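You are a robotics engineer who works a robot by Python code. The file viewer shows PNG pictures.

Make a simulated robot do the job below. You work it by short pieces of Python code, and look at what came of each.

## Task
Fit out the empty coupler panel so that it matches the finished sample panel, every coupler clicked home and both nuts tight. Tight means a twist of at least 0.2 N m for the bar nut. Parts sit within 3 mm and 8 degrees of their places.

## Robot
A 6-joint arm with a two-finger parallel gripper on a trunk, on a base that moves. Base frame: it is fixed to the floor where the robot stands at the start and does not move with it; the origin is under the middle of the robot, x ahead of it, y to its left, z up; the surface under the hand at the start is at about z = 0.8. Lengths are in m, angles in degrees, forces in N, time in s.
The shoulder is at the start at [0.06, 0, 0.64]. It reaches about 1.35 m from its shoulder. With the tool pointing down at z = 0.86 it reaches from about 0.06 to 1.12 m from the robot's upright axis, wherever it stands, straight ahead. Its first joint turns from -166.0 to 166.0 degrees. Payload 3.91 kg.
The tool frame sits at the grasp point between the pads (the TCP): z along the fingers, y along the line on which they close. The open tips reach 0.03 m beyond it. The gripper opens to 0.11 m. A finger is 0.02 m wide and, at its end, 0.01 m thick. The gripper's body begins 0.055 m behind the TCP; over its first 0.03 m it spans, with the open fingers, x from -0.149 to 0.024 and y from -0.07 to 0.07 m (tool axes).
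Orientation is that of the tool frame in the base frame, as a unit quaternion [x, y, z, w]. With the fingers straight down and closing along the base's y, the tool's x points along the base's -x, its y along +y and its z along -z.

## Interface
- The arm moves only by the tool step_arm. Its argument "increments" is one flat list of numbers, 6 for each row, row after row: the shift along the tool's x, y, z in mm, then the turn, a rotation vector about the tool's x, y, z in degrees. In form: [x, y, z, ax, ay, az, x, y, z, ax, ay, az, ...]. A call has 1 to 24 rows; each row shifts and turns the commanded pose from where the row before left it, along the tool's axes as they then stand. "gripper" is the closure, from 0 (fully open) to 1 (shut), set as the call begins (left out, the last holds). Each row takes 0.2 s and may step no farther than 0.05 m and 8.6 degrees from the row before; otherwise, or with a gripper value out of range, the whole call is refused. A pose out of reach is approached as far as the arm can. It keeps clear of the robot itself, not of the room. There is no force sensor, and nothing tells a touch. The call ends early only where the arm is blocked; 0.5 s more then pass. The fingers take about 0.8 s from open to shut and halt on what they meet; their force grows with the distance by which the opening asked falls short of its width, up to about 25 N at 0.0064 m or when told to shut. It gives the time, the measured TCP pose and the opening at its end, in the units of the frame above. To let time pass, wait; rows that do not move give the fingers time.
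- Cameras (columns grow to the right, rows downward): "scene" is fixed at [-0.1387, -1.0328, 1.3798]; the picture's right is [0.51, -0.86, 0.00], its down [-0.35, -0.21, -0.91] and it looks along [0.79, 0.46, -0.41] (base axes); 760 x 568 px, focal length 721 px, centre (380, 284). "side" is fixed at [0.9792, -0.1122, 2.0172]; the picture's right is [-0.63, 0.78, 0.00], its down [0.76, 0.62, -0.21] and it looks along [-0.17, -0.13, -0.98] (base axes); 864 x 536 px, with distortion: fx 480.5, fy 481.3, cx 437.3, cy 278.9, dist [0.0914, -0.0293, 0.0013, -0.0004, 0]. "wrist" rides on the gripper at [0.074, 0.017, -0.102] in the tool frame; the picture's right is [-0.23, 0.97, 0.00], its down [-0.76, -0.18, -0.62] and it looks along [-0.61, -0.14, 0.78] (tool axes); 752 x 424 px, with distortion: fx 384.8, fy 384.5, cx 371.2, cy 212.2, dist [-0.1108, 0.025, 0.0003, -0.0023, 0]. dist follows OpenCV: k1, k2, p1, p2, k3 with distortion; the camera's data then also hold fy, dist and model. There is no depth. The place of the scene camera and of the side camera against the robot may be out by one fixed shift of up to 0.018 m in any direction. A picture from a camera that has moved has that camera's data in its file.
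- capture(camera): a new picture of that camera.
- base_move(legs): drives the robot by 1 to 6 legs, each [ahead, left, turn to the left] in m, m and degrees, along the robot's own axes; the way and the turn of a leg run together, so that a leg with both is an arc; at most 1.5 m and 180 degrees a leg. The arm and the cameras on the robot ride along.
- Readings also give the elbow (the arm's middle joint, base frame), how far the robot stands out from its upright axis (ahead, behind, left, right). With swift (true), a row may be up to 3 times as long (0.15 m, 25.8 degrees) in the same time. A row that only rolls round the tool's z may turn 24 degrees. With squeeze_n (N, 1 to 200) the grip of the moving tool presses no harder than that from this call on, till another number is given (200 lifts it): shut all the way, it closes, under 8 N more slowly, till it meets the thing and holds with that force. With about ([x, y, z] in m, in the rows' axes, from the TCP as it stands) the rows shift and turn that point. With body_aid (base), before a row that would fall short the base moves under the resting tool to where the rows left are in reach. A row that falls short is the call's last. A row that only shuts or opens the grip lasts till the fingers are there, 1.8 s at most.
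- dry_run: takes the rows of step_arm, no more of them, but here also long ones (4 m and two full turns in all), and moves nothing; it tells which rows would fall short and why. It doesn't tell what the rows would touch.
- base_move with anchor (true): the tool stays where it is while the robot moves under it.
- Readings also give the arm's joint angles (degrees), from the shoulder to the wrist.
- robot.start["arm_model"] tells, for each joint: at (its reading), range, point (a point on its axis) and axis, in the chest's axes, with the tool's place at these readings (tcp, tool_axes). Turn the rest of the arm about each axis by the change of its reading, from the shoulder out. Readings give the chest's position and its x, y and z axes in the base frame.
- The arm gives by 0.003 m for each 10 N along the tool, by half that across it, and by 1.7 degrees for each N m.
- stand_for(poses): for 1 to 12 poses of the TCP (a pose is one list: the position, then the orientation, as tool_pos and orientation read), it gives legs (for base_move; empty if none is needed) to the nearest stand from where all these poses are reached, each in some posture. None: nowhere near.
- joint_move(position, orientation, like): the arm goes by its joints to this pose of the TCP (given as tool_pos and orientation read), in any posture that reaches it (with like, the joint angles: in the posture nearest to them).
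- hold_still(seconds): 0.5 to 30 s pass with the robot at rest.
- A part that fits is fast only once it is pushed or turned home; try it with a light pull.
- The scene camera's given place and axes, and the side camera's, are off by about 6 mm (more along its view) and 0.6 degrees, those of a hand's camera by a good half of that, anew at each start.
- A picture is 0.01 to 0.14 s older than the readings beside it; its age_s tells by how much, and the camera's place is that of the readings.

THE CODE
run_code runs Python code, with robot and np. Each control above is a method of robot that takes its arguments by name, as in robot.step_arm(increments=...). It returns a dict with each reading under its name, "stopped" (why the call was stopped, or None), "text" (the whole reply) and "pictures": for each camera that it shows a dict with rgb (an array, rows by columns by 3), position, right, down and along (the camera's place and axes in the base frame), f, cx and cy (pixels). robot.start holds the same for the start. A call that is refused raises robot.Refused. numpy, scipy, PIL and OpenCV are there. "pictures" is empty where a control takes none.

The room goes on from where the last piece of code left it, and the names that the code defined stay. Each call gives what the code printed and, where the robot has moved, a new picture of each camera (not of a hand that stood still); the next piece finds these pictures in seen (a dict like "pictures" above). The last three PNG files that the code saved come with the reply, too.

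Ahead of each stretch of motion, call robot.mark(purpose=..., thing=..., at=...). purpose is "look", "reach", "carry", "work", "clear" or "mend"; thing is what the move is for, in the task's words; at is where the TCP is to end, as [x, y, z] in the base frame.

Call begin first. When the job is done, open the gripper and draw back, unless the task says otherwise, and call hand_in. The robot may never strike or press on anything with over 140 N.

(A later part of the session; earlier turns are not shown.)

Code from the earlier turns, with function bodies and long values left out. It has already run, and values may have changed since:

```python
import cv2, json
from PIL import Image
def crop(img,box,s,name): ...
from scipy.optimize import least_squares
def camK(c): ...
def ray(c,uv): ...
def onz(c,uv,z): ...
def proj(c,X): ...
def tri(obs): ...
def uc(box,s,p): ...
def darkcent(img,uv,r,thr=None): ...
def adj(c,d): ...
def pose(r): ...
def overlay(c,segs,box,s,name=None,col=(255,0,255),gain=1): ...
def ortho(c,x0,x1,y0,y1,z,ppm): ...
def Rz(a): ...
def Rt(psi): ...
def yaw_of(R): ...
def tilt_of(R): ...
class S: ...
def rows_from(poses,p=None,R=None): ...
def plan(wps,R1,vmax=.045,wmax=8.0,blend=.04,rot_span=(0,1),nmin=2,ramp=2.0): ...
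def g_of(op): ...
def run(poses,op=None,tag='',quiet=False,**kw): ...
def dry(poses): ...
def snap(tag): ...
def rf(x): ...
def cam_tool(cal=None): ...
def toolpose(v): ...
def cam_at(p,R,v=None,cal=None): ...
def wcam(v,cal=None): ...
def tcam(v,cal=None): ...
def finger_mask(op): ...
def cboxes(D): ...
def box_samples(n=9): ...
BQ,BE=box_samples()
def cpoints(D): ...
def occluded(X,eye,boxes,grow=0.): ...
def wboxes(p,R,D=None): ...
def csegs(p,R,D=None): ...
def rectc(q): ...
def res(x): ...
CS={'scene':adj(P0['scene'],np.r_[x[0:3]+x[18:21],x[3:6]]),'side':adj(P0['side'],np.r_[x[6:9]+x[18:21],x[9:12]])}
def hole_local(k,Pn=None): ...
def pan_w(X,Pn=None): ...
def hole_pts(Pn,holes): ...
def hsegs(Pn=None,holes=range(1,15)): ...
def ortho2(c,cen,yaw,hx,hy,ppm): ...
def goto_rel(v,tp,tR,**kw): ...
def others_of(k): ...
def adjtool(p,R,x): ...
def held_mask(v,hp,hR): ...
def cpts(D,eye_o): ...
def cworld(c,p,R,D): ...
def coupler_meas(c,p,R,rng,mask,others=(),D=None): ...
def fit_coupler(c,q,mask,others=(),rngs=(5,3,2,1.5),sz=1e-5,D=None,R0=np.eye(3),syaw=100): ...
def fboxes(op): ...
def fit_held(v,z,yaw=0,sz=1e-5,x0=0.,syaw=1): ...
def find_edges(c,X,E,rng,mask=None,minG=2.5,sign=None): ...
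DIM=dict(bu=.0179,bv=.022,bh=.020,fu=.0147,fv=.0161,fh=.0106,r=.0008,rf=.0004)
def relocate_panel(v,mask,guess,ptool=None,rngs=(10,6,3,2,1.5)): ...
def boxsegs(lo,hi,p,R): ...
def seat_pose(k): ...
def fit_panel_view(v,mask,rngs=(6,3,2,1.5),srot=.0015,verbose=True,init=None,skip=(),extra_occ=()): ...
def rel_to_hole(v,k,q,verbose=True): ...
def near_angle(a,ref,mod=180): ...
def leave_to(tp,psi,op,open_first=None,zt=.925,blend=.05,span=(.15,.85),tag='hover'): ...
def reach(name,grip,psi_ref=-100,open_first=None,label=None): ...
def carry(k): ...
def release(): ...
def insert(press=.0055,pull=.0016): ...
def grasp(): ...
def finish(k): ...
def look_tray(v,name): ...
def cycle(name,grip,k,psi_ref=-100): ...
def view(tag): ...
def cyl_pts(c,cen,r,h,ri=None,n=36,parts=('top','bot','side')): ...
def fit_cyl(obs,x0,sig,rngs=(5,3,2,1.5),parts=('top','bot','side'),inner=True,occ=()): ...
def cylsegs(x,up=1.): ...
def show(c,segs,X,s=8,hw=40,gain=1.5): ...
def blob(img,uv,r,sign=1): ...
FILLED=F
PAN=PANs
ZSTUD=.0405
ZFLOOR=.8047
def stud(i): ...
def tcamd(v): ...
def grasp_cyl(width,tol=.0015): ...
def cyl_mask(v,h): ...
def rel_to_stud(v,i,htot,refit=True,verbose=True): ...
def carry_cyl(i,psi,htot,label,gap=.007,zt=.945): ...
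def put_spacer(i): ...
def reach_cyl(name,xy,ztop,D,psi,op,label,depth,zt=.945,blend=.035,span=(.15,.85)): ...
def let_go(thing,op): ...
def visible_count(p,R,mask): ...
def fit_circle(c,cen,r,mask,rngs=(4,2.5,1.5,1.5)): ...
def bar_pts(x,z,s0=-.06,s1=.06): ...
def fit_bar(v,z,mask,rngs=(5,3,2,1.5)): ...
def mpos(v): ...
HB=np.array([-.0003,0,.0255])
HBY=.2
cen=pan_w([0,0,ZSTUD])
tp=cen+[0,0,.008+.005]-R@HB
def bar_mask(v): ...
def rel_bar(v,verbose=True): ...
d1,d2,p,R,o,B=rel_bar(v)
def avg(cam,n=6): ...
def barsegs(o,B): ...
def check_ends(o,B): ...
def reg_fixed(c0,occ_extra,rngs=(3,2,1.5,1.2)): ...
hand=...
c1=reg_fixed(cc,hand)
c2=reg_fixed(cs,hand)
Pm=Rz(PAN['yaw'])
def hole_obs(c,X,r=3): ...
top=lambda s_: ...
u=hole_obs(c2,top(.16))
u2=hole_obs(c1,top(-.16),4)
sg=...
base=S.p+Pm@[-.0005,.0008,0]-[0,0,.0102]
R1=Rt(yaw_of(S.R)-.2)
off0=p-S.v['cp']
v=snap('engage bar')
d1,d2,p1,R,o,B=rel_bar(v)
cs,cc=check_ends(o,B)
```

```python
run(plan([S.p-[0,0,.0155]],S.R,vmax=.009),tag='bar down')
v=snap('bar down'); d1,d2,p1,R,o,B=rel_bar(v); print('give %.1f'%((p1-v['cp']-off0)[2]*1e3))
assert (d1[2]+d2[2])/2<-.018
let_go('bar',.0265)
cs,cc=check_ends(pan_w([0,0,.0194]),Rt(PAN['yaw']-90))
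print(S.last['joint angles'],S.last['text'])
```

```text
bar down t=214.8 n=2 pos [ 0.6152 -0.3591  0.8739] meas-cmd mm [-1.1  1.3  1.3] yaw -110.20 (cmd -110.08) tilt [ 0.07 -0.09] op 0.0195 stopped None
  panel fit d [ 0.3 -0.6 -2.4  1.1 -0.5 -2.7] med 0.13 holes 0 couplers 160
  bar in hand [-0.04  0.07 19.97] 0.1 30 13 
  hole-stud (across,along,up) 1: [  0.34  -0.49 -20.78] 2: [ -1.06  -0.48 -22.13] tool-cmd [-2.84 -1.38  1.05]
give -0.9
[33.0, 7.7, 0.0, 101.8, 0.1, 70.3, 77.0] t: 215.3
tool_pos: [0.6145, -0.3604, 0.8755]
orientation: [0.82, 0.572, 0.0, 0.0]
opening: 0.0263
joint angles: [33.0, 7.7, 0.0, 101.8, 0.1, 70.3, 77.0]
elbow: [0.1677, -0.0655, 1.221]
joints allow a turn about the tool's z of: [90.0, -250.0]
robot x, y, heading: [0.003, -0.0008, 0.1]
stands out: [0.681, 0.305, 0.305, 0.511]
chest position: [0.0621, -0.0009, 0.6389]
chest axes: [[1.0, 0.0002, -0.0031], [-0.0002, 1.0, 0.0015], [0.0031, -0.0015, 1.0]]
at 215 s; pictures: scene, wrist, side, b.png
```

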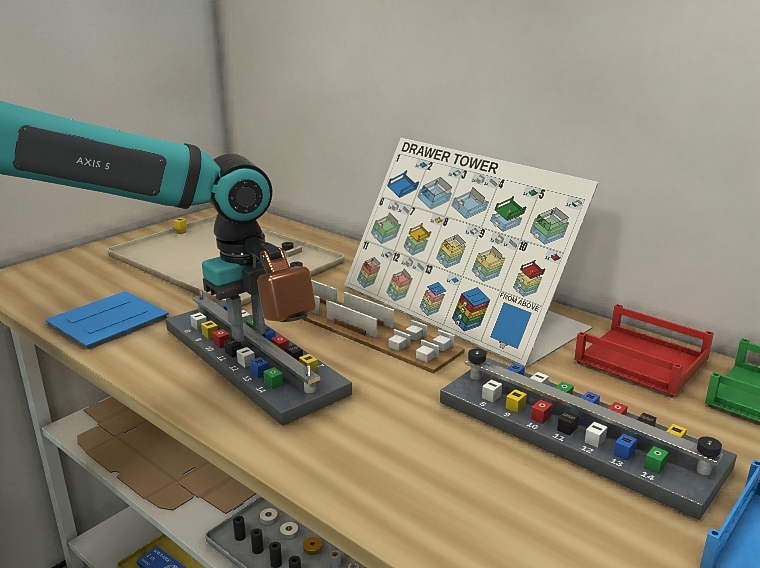

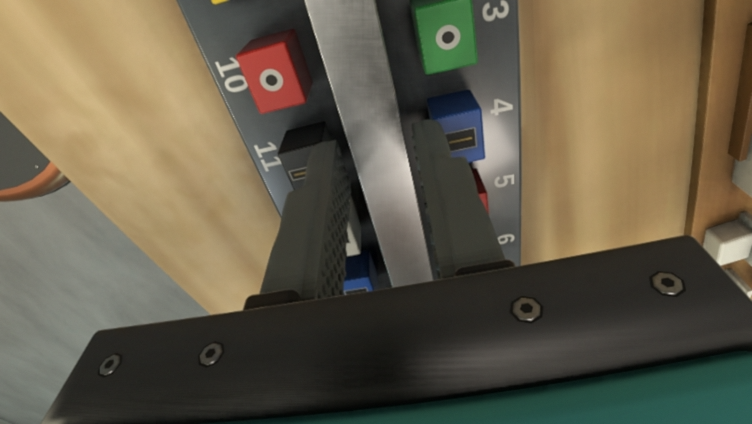

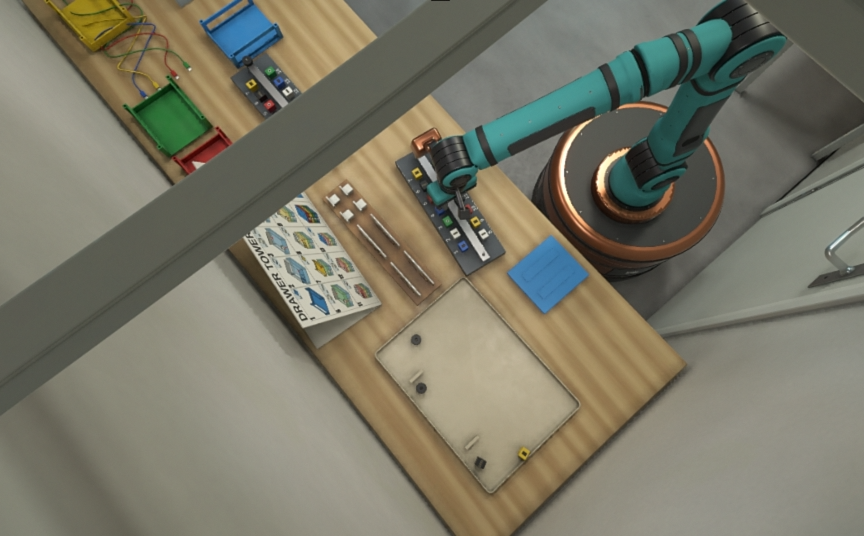

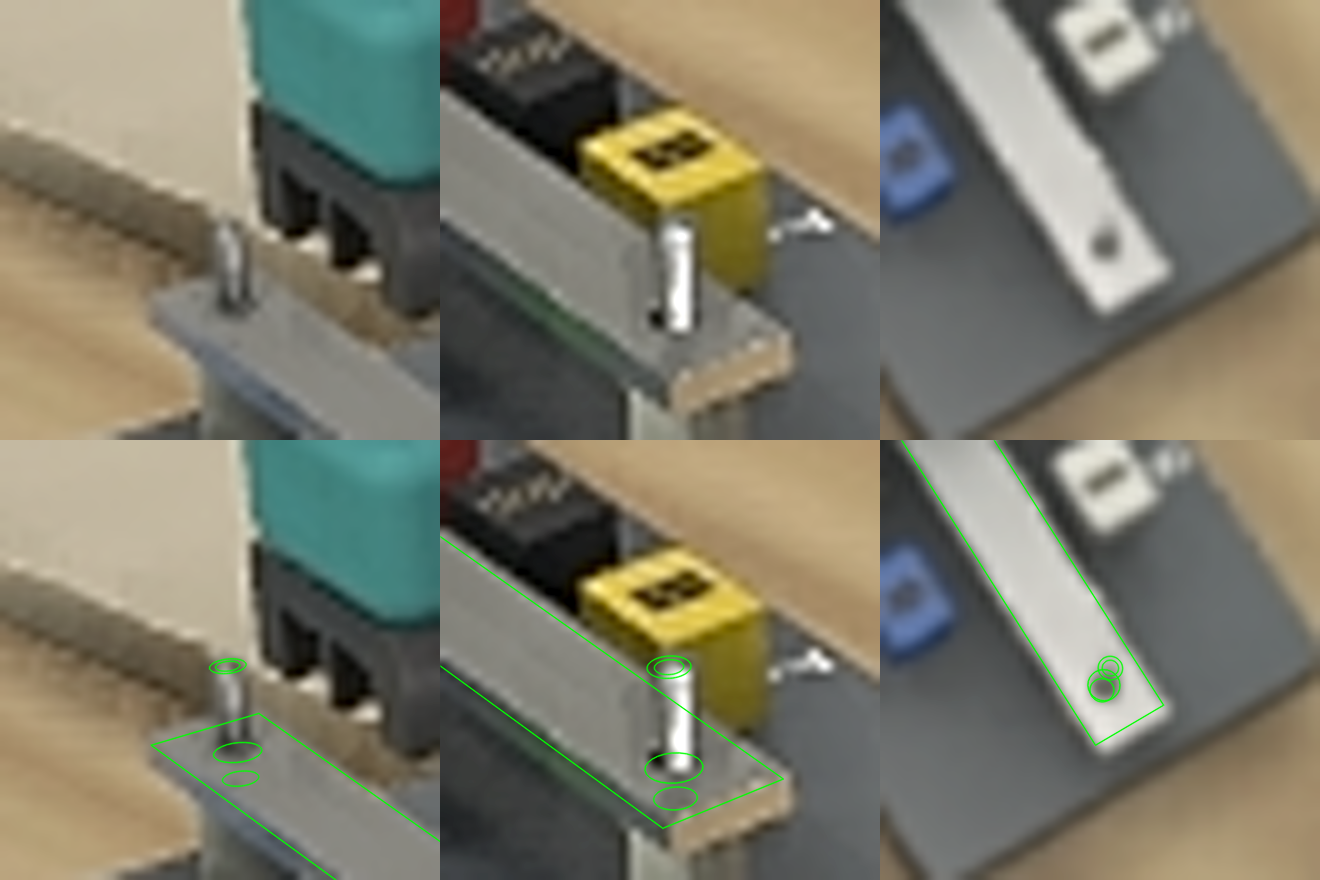

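```python
NUT=dict(r=.0127,h=.010,ri=.0035); ZNUT=ZFLOOR+.014
reach_cyl('nut1',np.array([.9356,-.2105]),ZNUT,NUT,-10,.038,'bar nut',.0095,zt=.93,blend=.035,span=(.08,.92))
crop(S.v['c']['rgb'],(330,80,430,180),9,'a.png')
```

```text
hover nut1 t=219.3 n=17 pos [ 0.9351 -0.21    0.86  ] meas-cmd mm [-1.5  2.   1.3] yaw -9.76 (cmd -10.00) tilt [ 0.22 -0.13] op 0.0382 stopped None
  fit [ 936.2 -208.8  818.6   12.7    9.8    3.5] 0.24 79
at 219 s; pictures: scene, wrist, side, b.png, a.png
```

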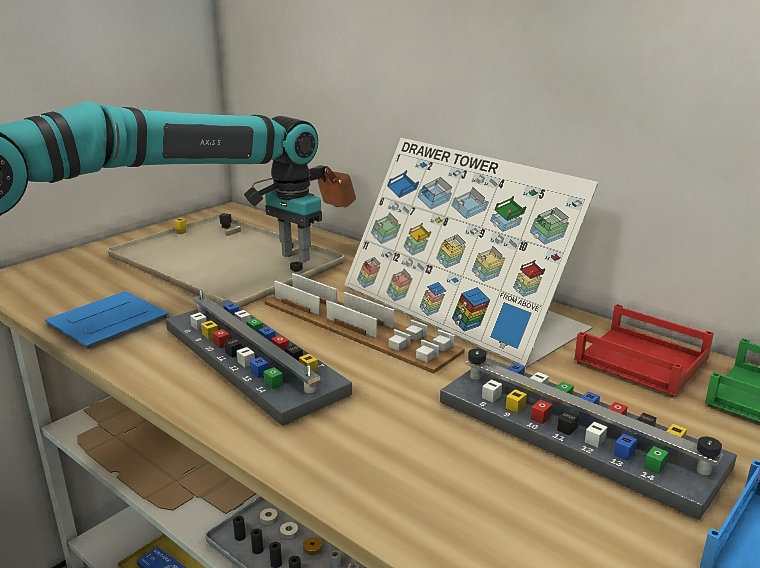

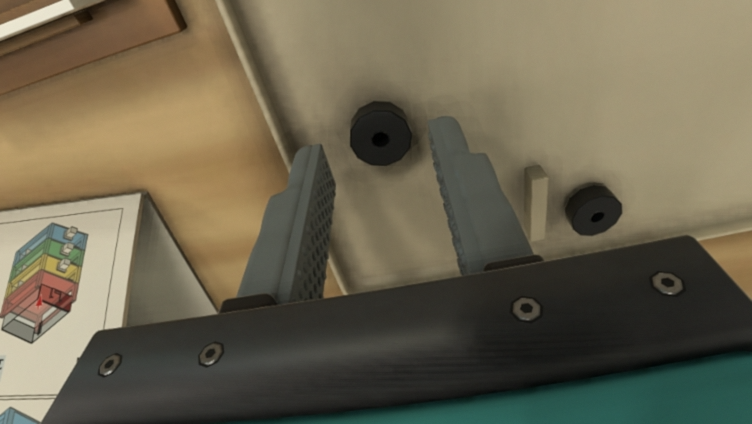

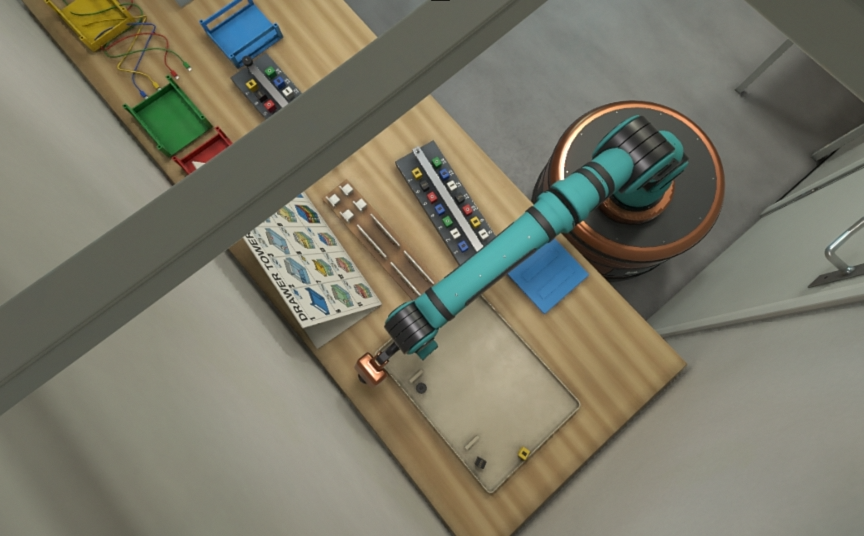

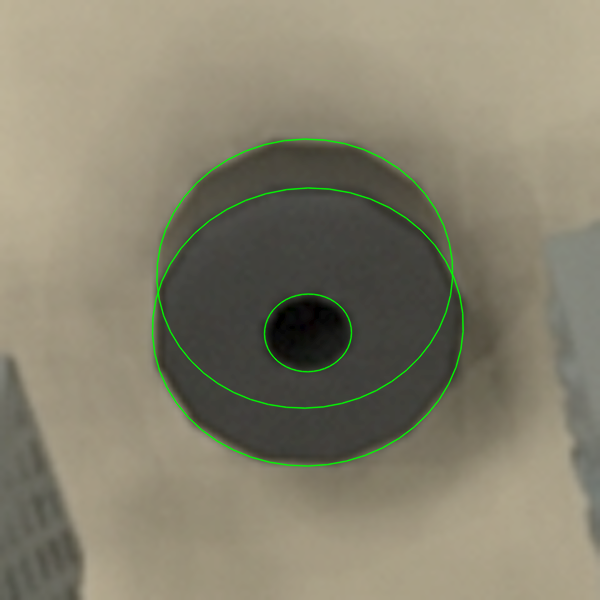

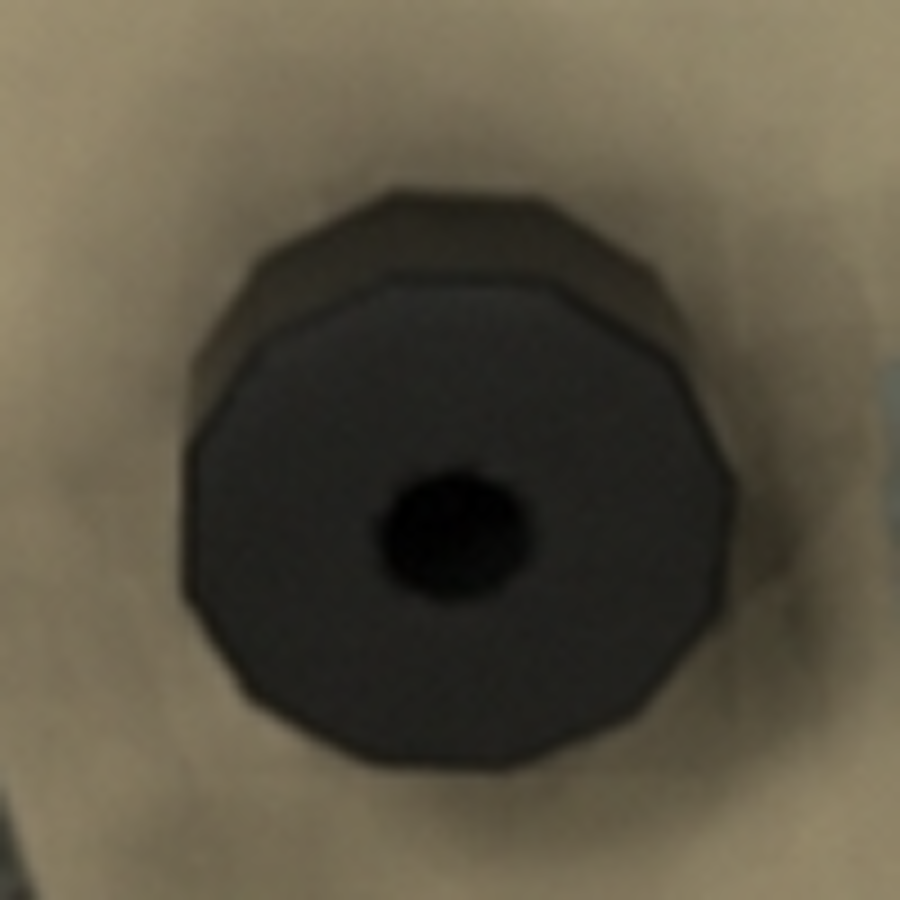

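```python
def nut_pts(c,x,bot=True):
    "x = cx,cy,ztop,Rcorner,h,ri,phase(deg of a flat's normal)"
    up=c.get('up',1.); cen=x[:3]; a=np.radians(x[6]+30*np.arange(12)); N=np.c_[np.cos(a),np.sin(a),0*a]; T=np.c_[-np.sin(a),np.cos(a),0*a]
    ap=x[3]*np.cos(np.radians(15)); hl=x[3]*np.sin(np.radians(15)); X=[];E=[];V=[]
    for t in(-.55,-.2,.2,.55):
        P=cen+ap*N+t*hl*T; X+=[P,P-[0,0,up*x[4]]]; E+=[T,T]; fr=((c['position']-P)*N).sum(1)>0; V+=[np.ones(12,bool),fr&bot]
    b=np.arange(16)*np.pi/8; X.append(cen+x[5]*np.c_[np.cos(b),np.sin(b),0*b]);E.append(np.c_[-np.sin(b),np.cos(b),0*b]);V.append(np.full(16,S.bore))
    return np.vstack(X),np.vstack(E),np.concatenate(V)
S.bore=True
def fit_nut(c,x0,sig,mask=None,occ=(),rngs=(3,2,1.5,1.5),phases=(0,),bot=True):
    best=None; x0=np.array(x0,float); sig=np.array(sig,float)
    for ph in phases:
        x=x0.copy(); x[6]+=ph; xp=x.copy()
        for rng in rngs:
            X,E,V=nut_pts(c,x,bot); ok,m,n,w=find_edges(c,X,E,rng,mask,minG=2); ok&=V&~occluded(X,c['position'],list(occ),.0004)
            s=least_squares(lambda x:np.r_[(((proj(c,nut_pts(c,x)[0])-m)*n).sum(1)*w)[ok],(x-xp)/sig*.3],x,x_scale=[.001]*6+[3],loss='cauchy',f_scale=.4); x=s.x
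        e=float(np.mean(np.minimum(np.abs(s.fun[:-7]/w[ok]),1)))
        if best is None or e<best[1]: best=(x,round(e,3),int(ok.sum()))
    return best
def nutsegs(x,up=1.):
    a=np.radians(x[6]+15+30*np.arange(13)); U=np.c_[np.cos(a),np.sin(a),0*a]
    return [x[:3]+x[3]*U,x[:3]+x[3]*U-[0,0,up*x[4]]]+cylsegs(x[:6],up)[1:2]
def grasp_nut():
    v=S.v; c=wcam(v)
    x,e,n=fit_nut(c,np.r_[S.x[:3],.013,.010,.0035,0],[.01,.01,.0004,.0005,.0005,.0003,30],finger_mask(v['op']),phases=(0,10,20)); print('  nut',np.round(x[:6]*1e3,2),x[6],e,n)
    psi=near_angle(x[6],yaw_of(S.R)+4,30)
    cp,cR=goto_rel(v,np.r_[x[:2],x[2]+.03-S.depth],Rt(psi)); cp[2]-=(mpos(v)-toolpose(v)[0])[2]
    assert np.linalg.norm((cp-S.p)[:2])<.008
    run(plan([cp+[0,0,.012],cp],Rt(yaw_of(cR)),vmax=.012,blend=.008,rot_span=(0,.75)),tag='down')
    v=snap('at '+S.name); zt=mpos(v)[2]-ZNUT; c=tcamd(v)
    h,e,n=fit_nut(c,[0,0,zt,x[3],x[4],.0035,0],[.01,.01,.0004,.0002,.0003,.0002,10],finger_mask(v['op']),rngs=(4,3,2,1.5))
    print('  in open fingers',np.round(h[:6]*1e3,2),'phase %.1f'%h[6],e,n,'z by reading %.1f'%(zt*1e3)); assert abs(h[0])<.003 and abs(h[1])<.003
    Image.fromarray(show(c,nutsegs(h,-1.),h[:3],s=6,hw=55,gain=1.8)).save('b.png')
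    S.hn=h.copy(); S.hn[1]=0; S.hn[6]=0; S.h=S.hn[:6].copy()
    r=run([(S.p,S.R)],op=0,tag='close',quiet=True); print('  opening',r['opening']); assert abs(r['opening']-.0245)<.002
BARBOX=lambda: [(pan_w([0,0,.0219]),np.array([.011,.173,.003]),Rz(PAN['yaw']))]
NUTBOX=[]
def nut_rel(v,i,verbose=True,sz=1e-5,draw=True):
    h,e,n=fit_nut(tcamd(v),S.hn,[.002,.002,sz,.0001,.0002,.0002,8],None,fboxes(v['op']),rngs=(2.5,1.5,1.5))
    if verbose: print('  held',np.round(h[:6]*1e3,2),'phase %.1f'%h[6],e,n)
    p,R,_=fit_panel_view(v,cyl_mask(v,h[:6]),verbose=verbose,extra_occ=BARBOX()+NUTBOX)
    d=p+R@(h[:3]+[0,0,.014])-stud(i)
    if verbose: print('  bottom-stud tip mm',np.round(d*1e3,2),'tilt',np.round(tilt_of(R),2),'tool-cmd',np.round((p-v['cp'])*1e3,2))
    if draw:
        c=cam_at(p,R,v); S.im2=overlay(c,cylsegs(np.r_[stud(i),.003,.016,.002])+[s_@R.T+p for s_ in nutsegs(h,-1.)]+[s_ for k in FILLED if np.linalg.norm(seat_pose(k)[0]-stud(i))<.1 for s_ in csegs(*seat_pose(k))[:12]],(200,10,560,280),4,col=(0,255,0),gain=1.6)
        Image.fromarray(S.im2).save('a.png')
    return d,p,R,h
def carry_nut(i,psi,gap=.007):
    R=Rt(psi); tp=stud(i)+[0,0,gap+.014]-R@S.hn[:3]
    robot.mark(purpose='carry',thing='bar nut onto its stud',at=[float(a) for a in tp-[0,0,gap+.002]])
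    leave_to(tp-np.array([-.0026,-.0006,.0008]),psi,None,zt=.945,blend=.04,span=(.1,.88),tag='hover stud%d'%i)
    v=snap('nut hover stud%d'%i); S.v=v; S.rel=nut_rel(v,i)
m=finger_mask(.025)
print({psi:int(visible_count(stud(2)+[0,0,.042],Rt(psi),m)) for psi in range(-210,130,20)})
print({psi:int(visible_count(stud(1)+[0,0,.042],Rt(psi),m)) for psi in range(-190,150,20)})
grasp_nut()
```

```text
code49:7: RuntimeWarning: invalid value encountered in cast
  uv=np.round(proj(c,X)).astype(int); ok&=(uv[:,0]>4)&(uv[:,0]<747)&(uv[:,1]>4)&(uv[:,1]<419)
{-210: 649, -190: 487, -170: 282, -150: 155, -130: 91, -110: 65, -90: 56, -70: 76, -50: 127, -30: 234, -10: 446, 10: 401, 30: 254, 50: 159, 70: 61, 90: 81, 110: 202}
{-190: 446, -170: 401, -150: 254, -130: 159, -110: 61, -90: 81, -70: 202, -50: 425, -30: 649, -10: 487, 10: 282, 30: 155, 50: 91, 70: 65, 90: 56, 110: 76, 130: 127}
  nut [ 936.11 -208.74  818.6    13.1     9.27    3.55] 33.96948851831956 0.178 84
down t=220.5 n=4 pos [ 0.9354 -0.2096  0.8387] meas-cmd mm [-1.6  1.6  1.3] yaw 3.78 (cmd 3.81) tilt [ 0.01 -0.23] op 0.0382 stopped None
  in open fingers [ 0.74  0.08 19.95 12.99  9.16  3.54] phase -0.1 0.169 88 z by reading 19.9
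  opening 0.0242
at 221 s; pictures: scene, wrist, side, b.png
```

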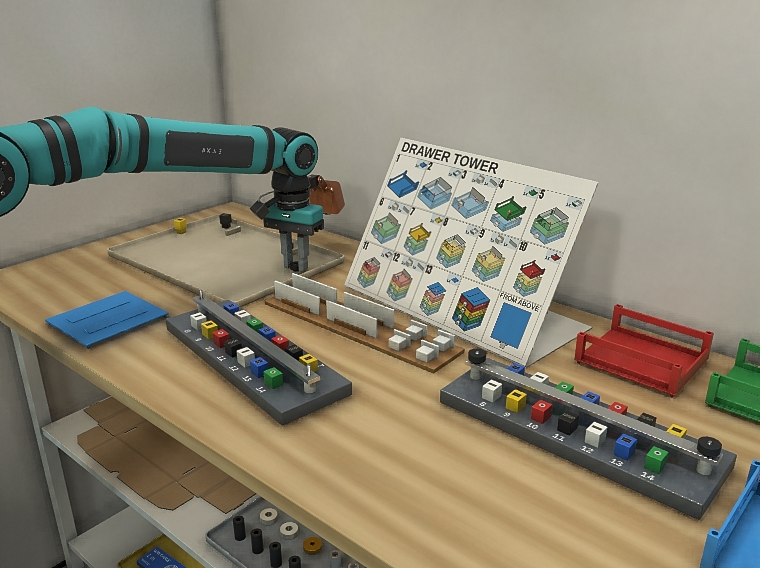

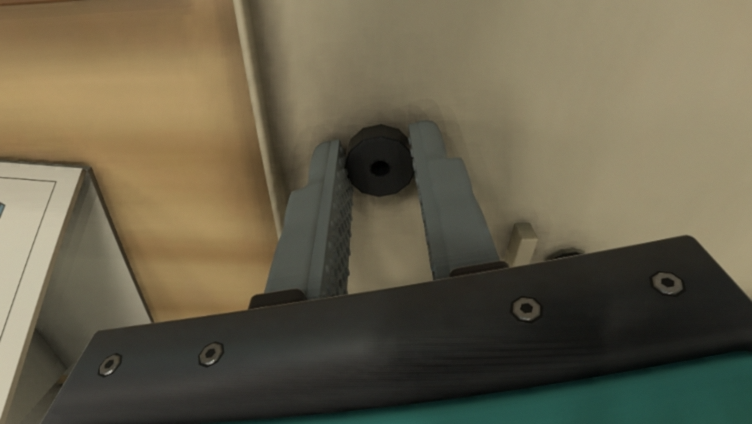

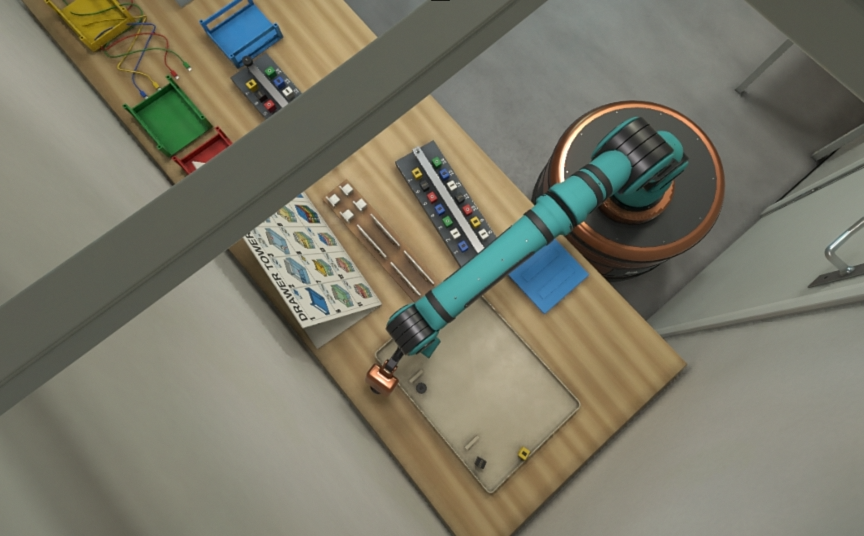

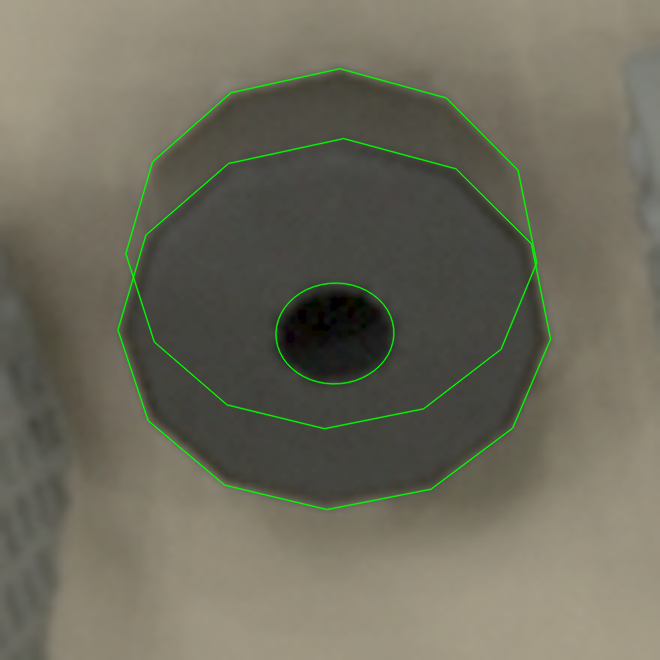

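```python
carry_nut(2,112); print(S.last['text'])
```

```text
hover stud2 t=225.4 n=19 pos [ 0.5603 -0.5089  0.9052] meas-cmd mm [-1.   1.7  0.4] yaw 112.02 (cmd 112.00) tilt [ 0.19 -0.13] op 0.0238 stopped None
  held [ 0.11  0.13 19.95 13.08  8.9   3.62] phase 0.9 0.313 72
  panel fit d [-1.4 -0.7 -1.1  0.1  0.5 -1. ] med 0.09 holes 0 couplers 214
  bottom-stud tip mm [-0.29  1.01  6.24] tilt [ 0.14 -0.14] tool-cmd [-2.61 -0.2   0.04]
t: 225.4
tool_pos: [0.5603, -0.5089, 0.9052]
orientation: [0.829, -0.559, 0.0, -0.002]
opening: 0.0238
joint angles: [45.7, 12.0, 0.0, 92.9, 0.3, 74.8, -157.7]
elbow: [0.1774, -0.1217, 1.2093]
joints allow a turn about the tool's z of: [330.0, -10.0]
robot x, y, heading: [0.003, -0.0008, 0.1]
stands out: [0.625, 0.305, 0.305, 0.608]
chest position: [0.0626, -0.0031, 0.6387]
chest axes: [[1.0, 0.0, -0.0031], [0.0, 1.0, 0.0022], [0.0031, -0.0022, 1.0]]
at 225 s; pictures: scene, wrist, side, a.png
```

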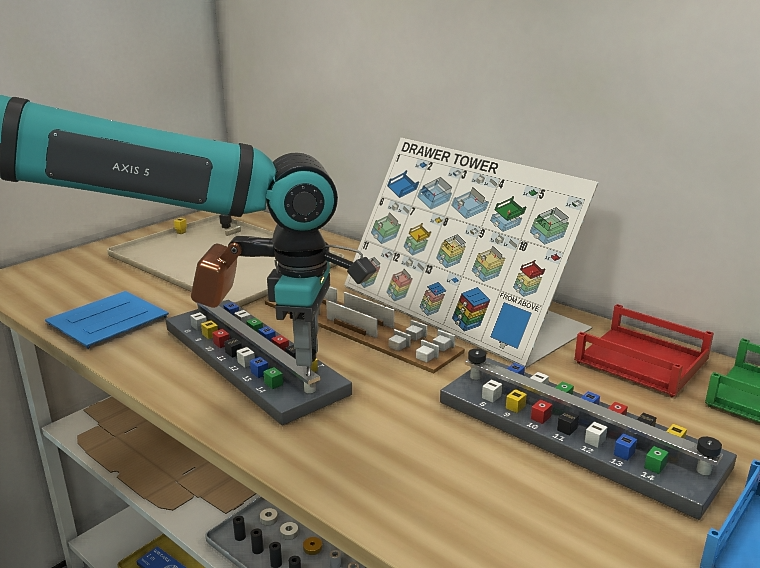

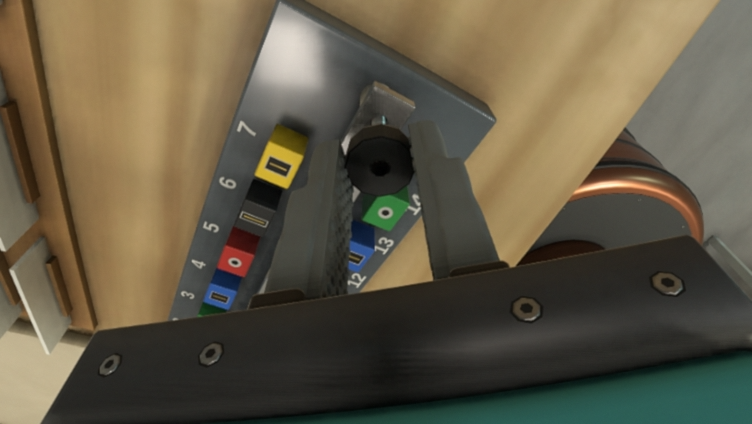

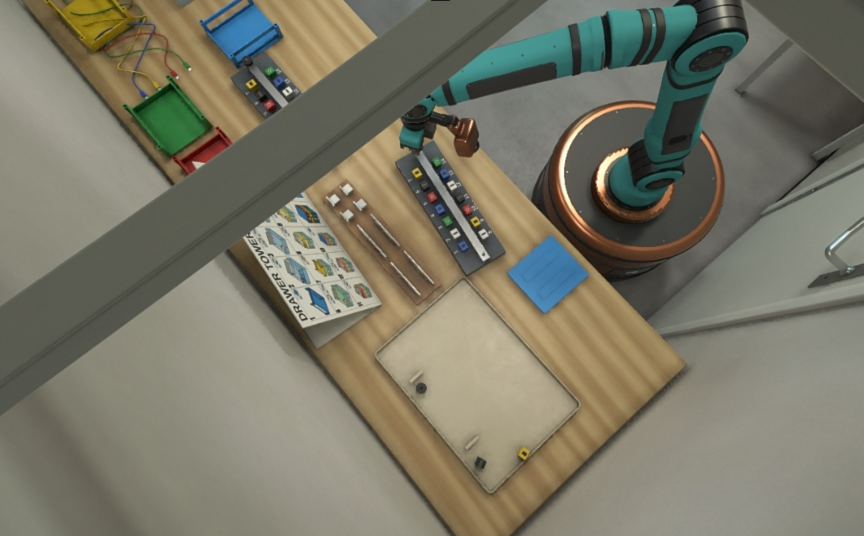

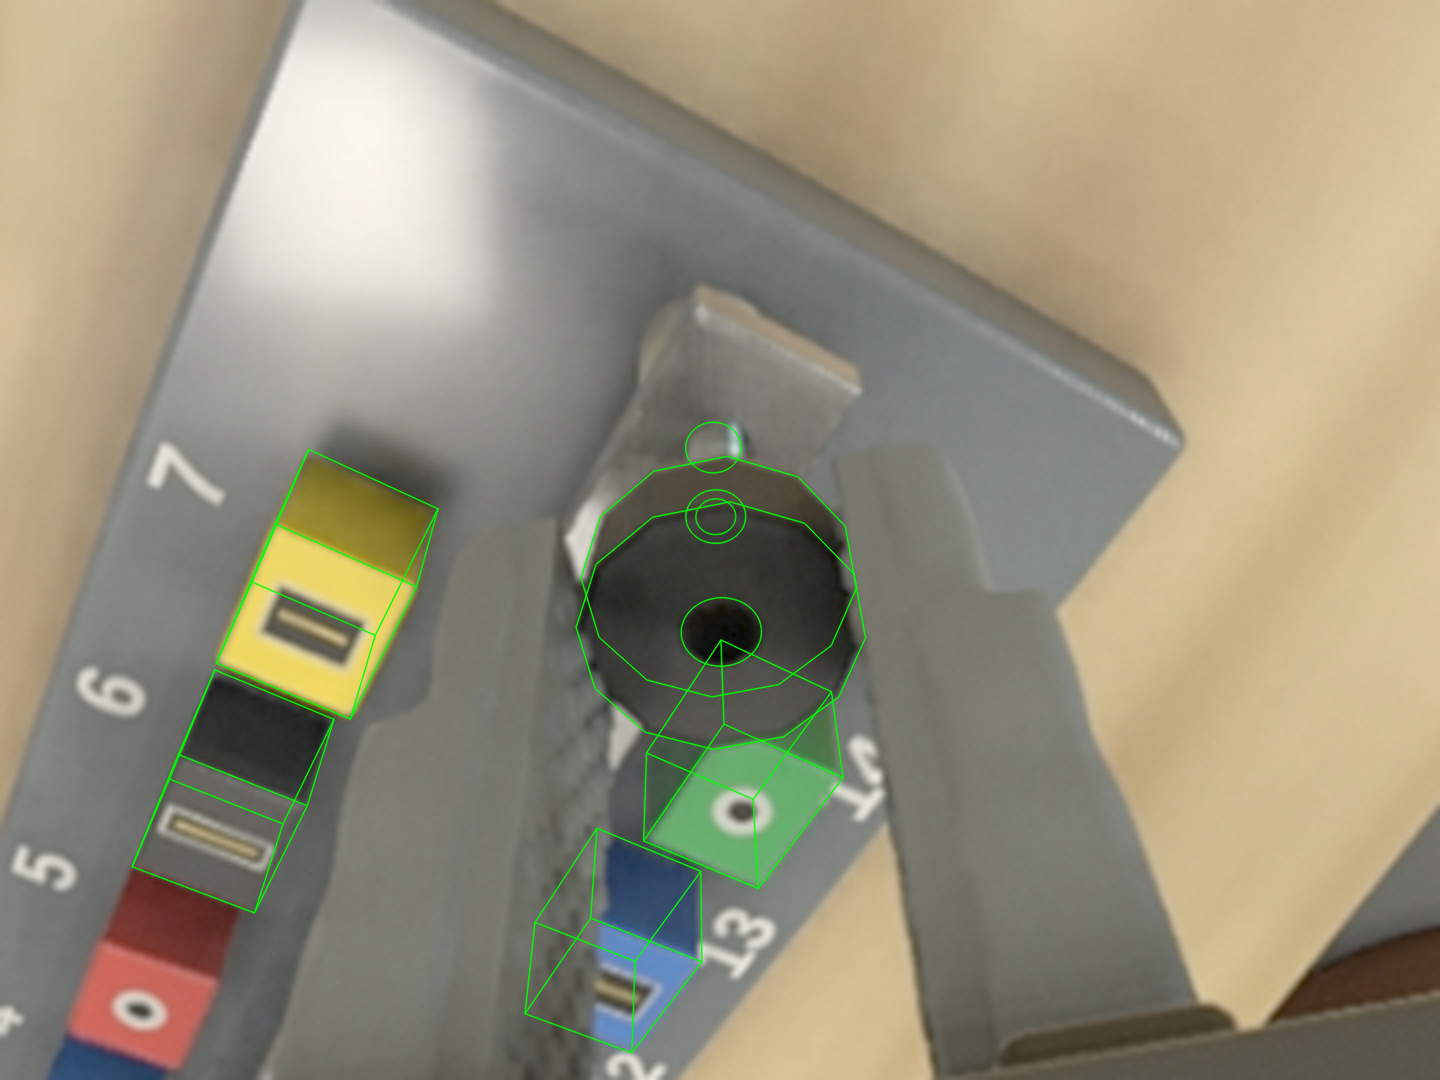

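```python
d,p,R,h=S.rel; S.hn[:2]=(S.hn[:2]+2*h[:2])/3; d=p+R@(S.hn[:3]+[0,0,.014])-stud(2)
base=S.p-d; off0=p-S.v['cp']; S.base=base
robot.mark(purpose='work',thing='screw the bar nut down',at=[float(a) for a in stud(2)+[0,0,.018]])
run([(base+[0,0,z],S.R) for z in(.003,0,-.0035)],tag='set nut')
v=snap('set nut'); d,p,R,h=nut_rel(v,2); print('give %.1f'%((p-v['cp']-off0)[2]*1e3))
```

```text
set nut t=226.3 n=3 pos [ 0.5603 -0.5107  0.8969] meas-cmd mm [-1.1  0.8  1.9] yaw 112.02 (cmd 112.00) tilt [ 0.29 -0.19] op 0.0238 stopped None
  held [ 0.15  0.1  19.95 13.08  8.51  3.66] phase 0.7 0.341 71
  panel fit d [-0.7 -2.3  0.4 -0.2  1.7 -0.3] med 0.08 holes 0 couplers 191
  bottom-stud tip mm [ 0.46 -0.43 -2.89] tilt [ 0.18 -0.15] tool-cmd [-2.09 -0.8   0.64]
give 0.6
at 226 s; pictures: scene, wrist, side, a.png
```

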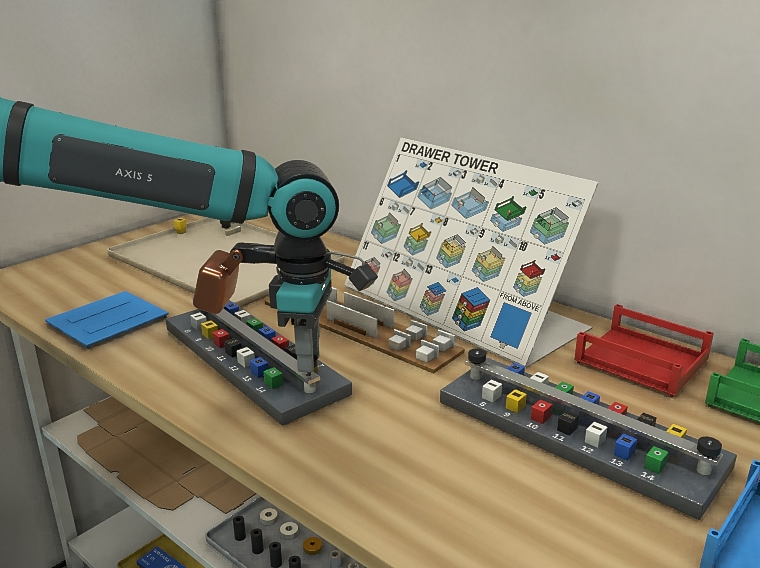

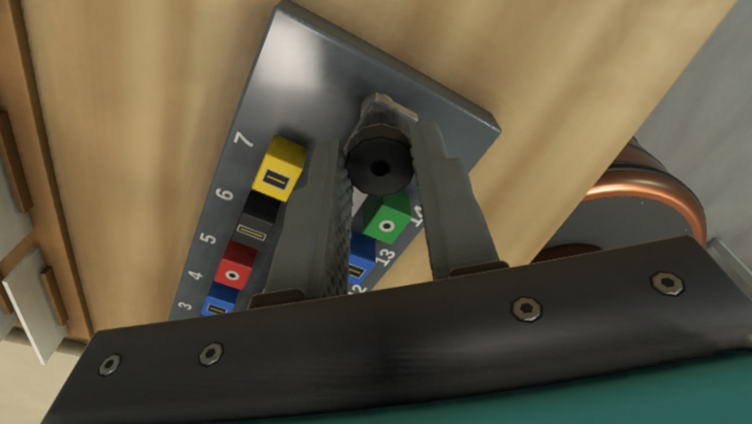

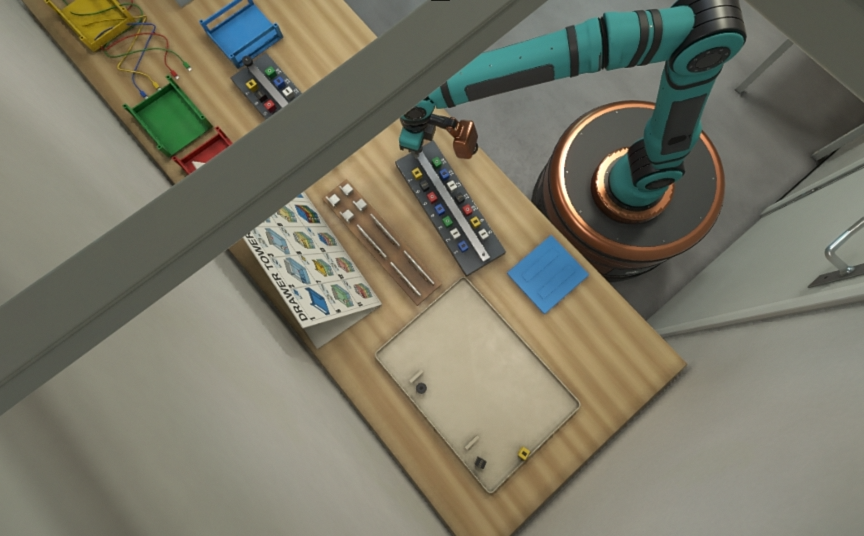

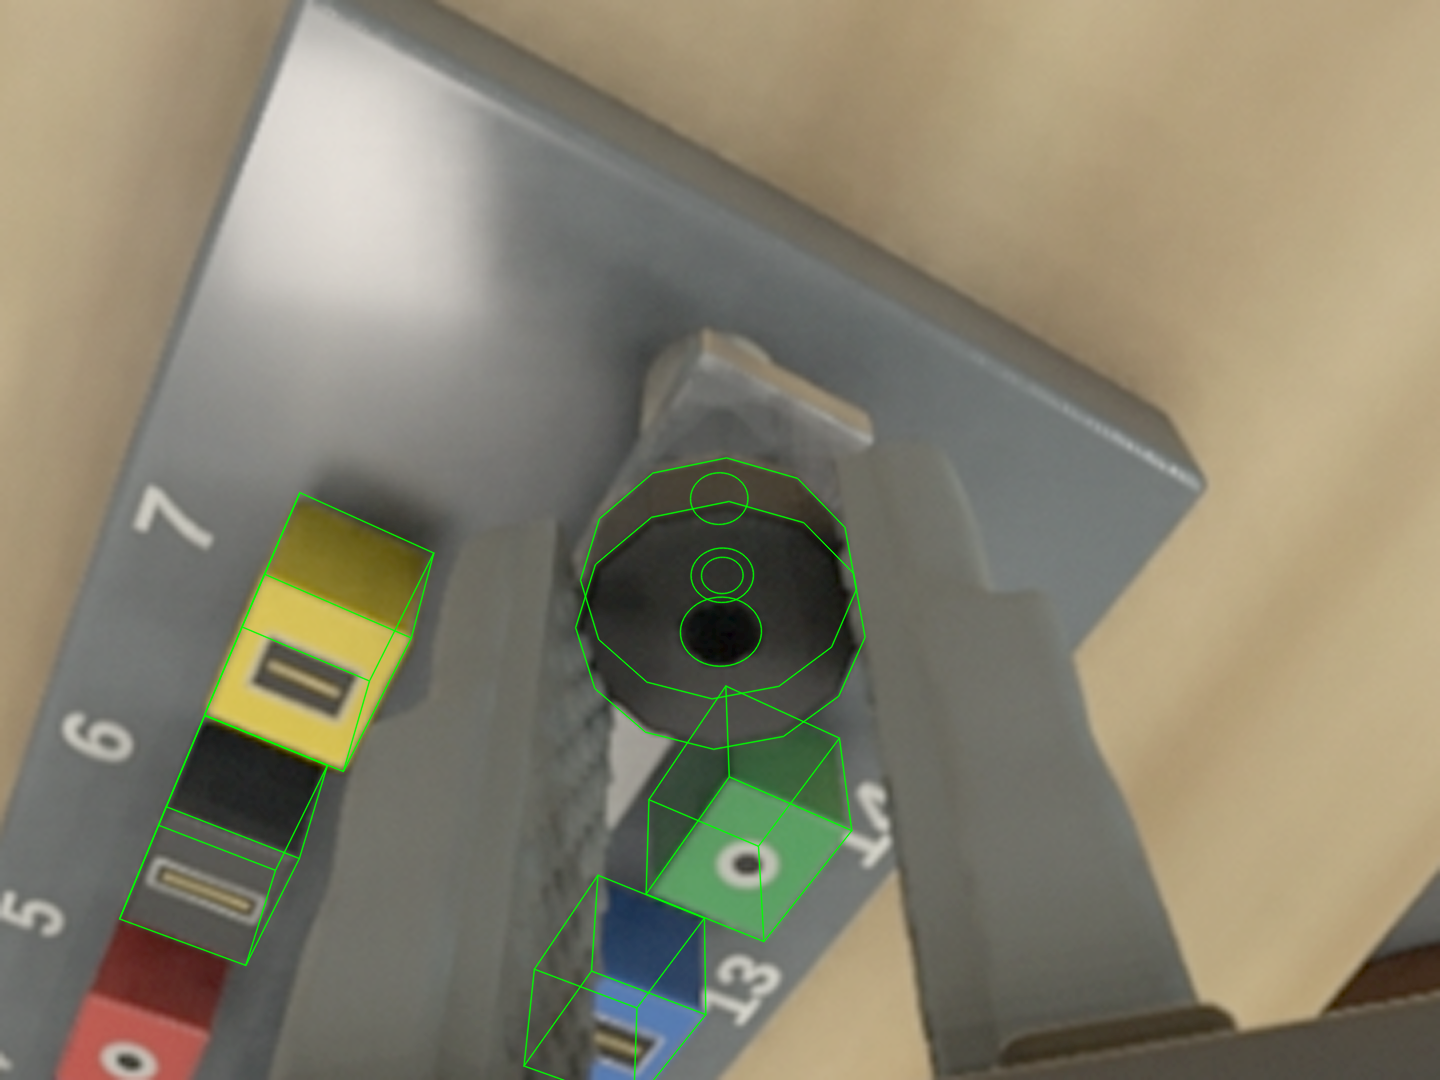

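```python
run([(S.p-[0,0,.0035],S.R)],tag='set nut')
v=snap('set nut'); d,p,R,h=nut_rel(v,2); print('give %.1f'%((p-v['cp']-off0)[2]*1e3))
```

```text
set nut t=226.9 n=1 pos [ 0.5594 -0.5114  0.8925] meas-cmd mm [-2.   0.1  1. ] yaw 112.02 (cmd 112.00) tilt [ 0.13 -0.22] op 0.0238 stopped None
  held [ 0.15  0.07 19.95 13.08  8.5   3.65] phase 0.2 0.338 71
  panel fit d [-1.1 -3.1 -0.1 -0.3  3.3  0.2] med 0.08 holes 0 couplers 185
  bottom-stud tip mm [-0.34 -0.44 -6.23] tilt [ 0.17 -0.17] tool-cmd [-2.93 -0.82  0.81]
give 0.8
at 227 s; pictures: scene, wrist, side, a.png
```

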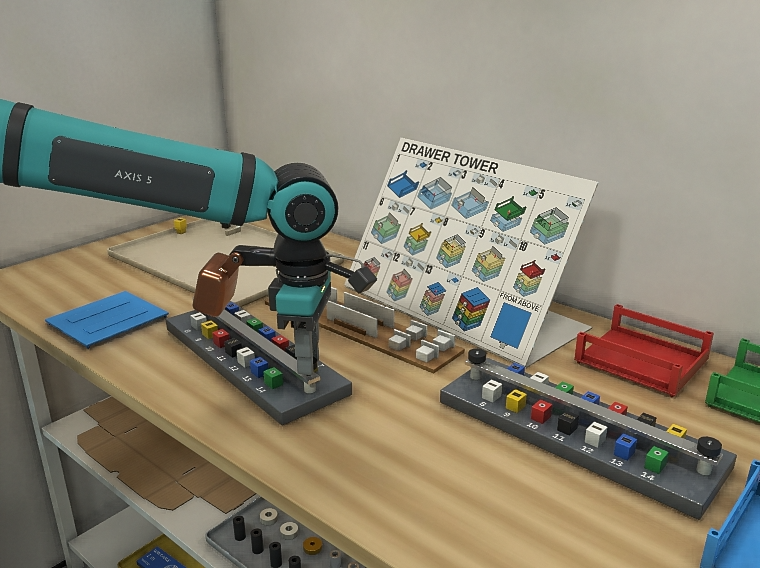

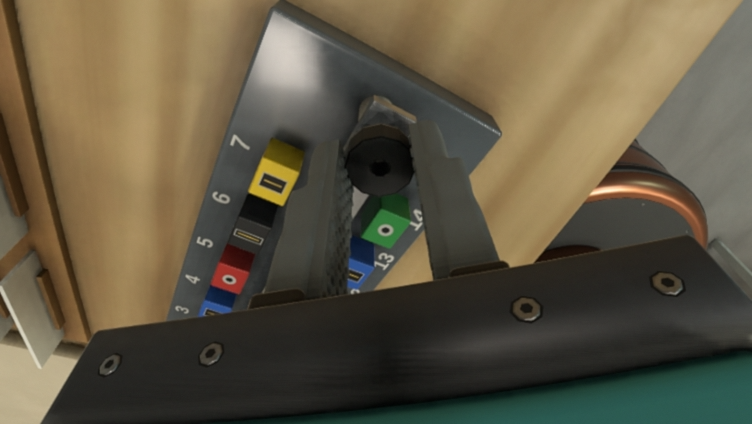

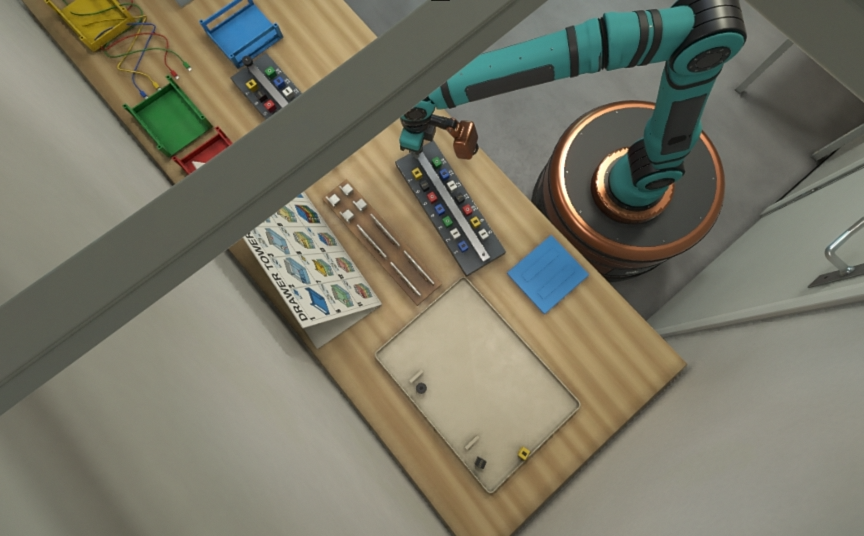

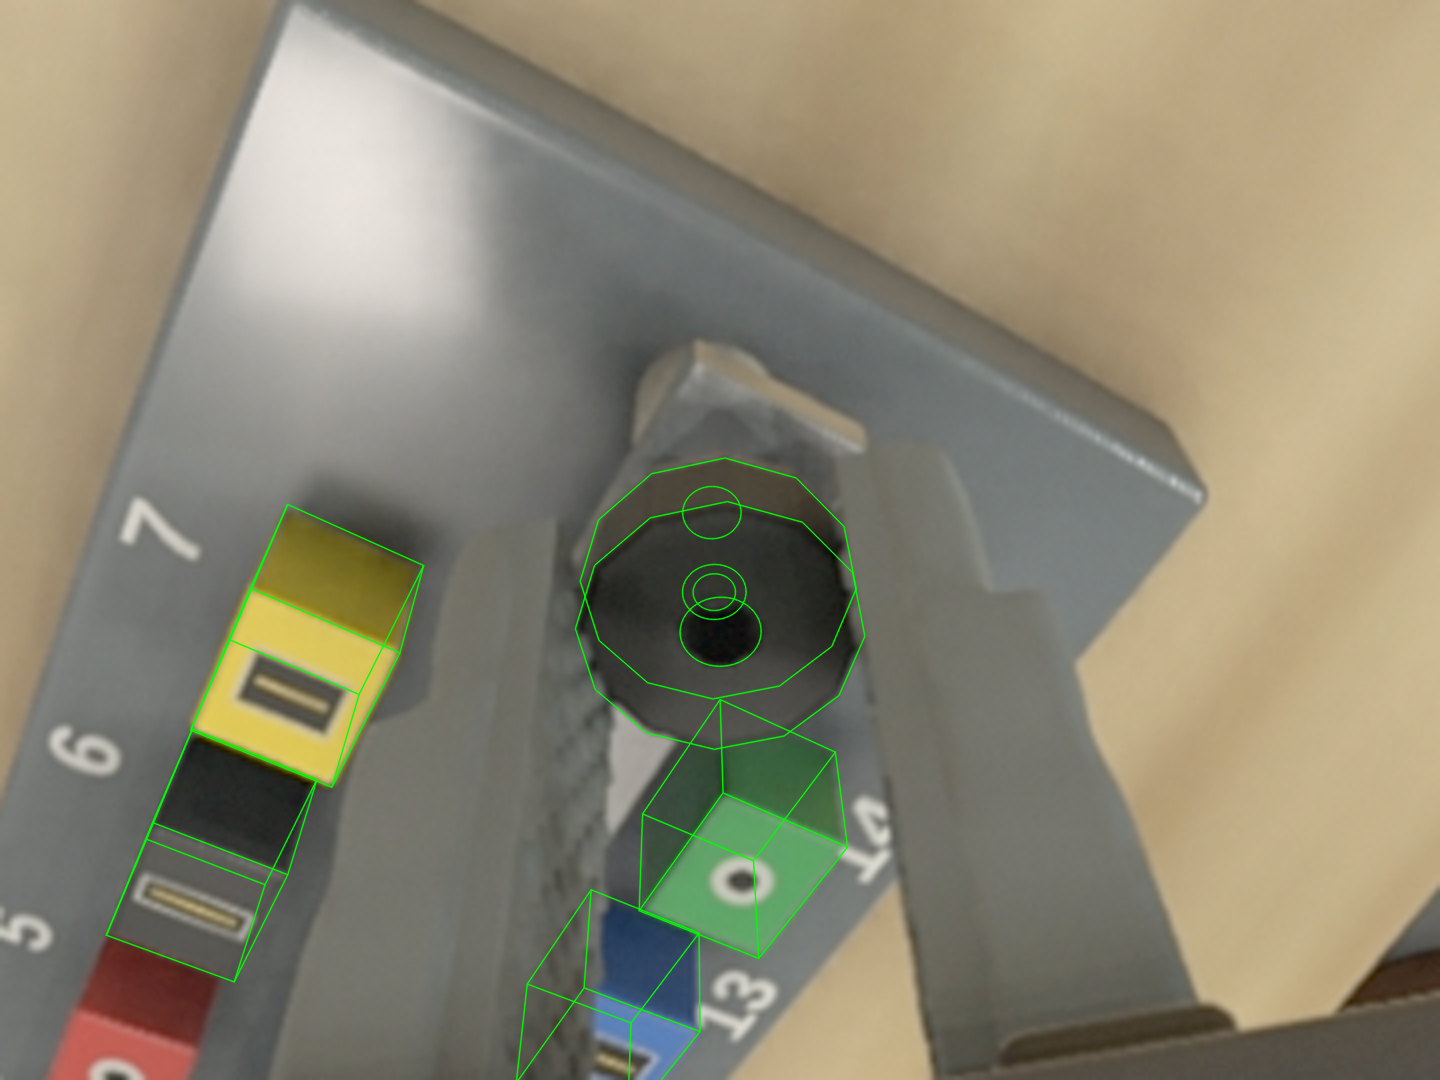

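```python
run([(S.p-[0,0,.0025],S.R),(S.p-[0,0,.005],S.R)],tag='set nut')
v=snap('set nut'); d,p,R,h=nut_rel(v,2); print('give %.1f'%((p-v['cp']-off0)[2]*1e3))
```

```text
set nut t=227.5 n=2 pos [ 0.5596 -0.5108  0.8879] meas-cmd mm [-1.8  0.7  1.4] yaw 112.02 (cmd 112.00) tilt [ 0.13 -0.22] op 0.0238 stopped None
  held [ 0.69  0.05 19.95 13.07  8.32  3.8 ] phase -2.7 0.287 68
  panel fit d [-0.5 -1.5 -1.4 -0.   3.4 -0.2] med 0.08 holes 0 couplers 175
  bottom-stud tip mm [  0.08  -0.95 -11.1 ] tilt [ 0.07 -0.14] tool-cmd [-2.71 -0.78  0.93]
give 0.9
at 228 s; pictures: scene, wrist, side, a.png
```

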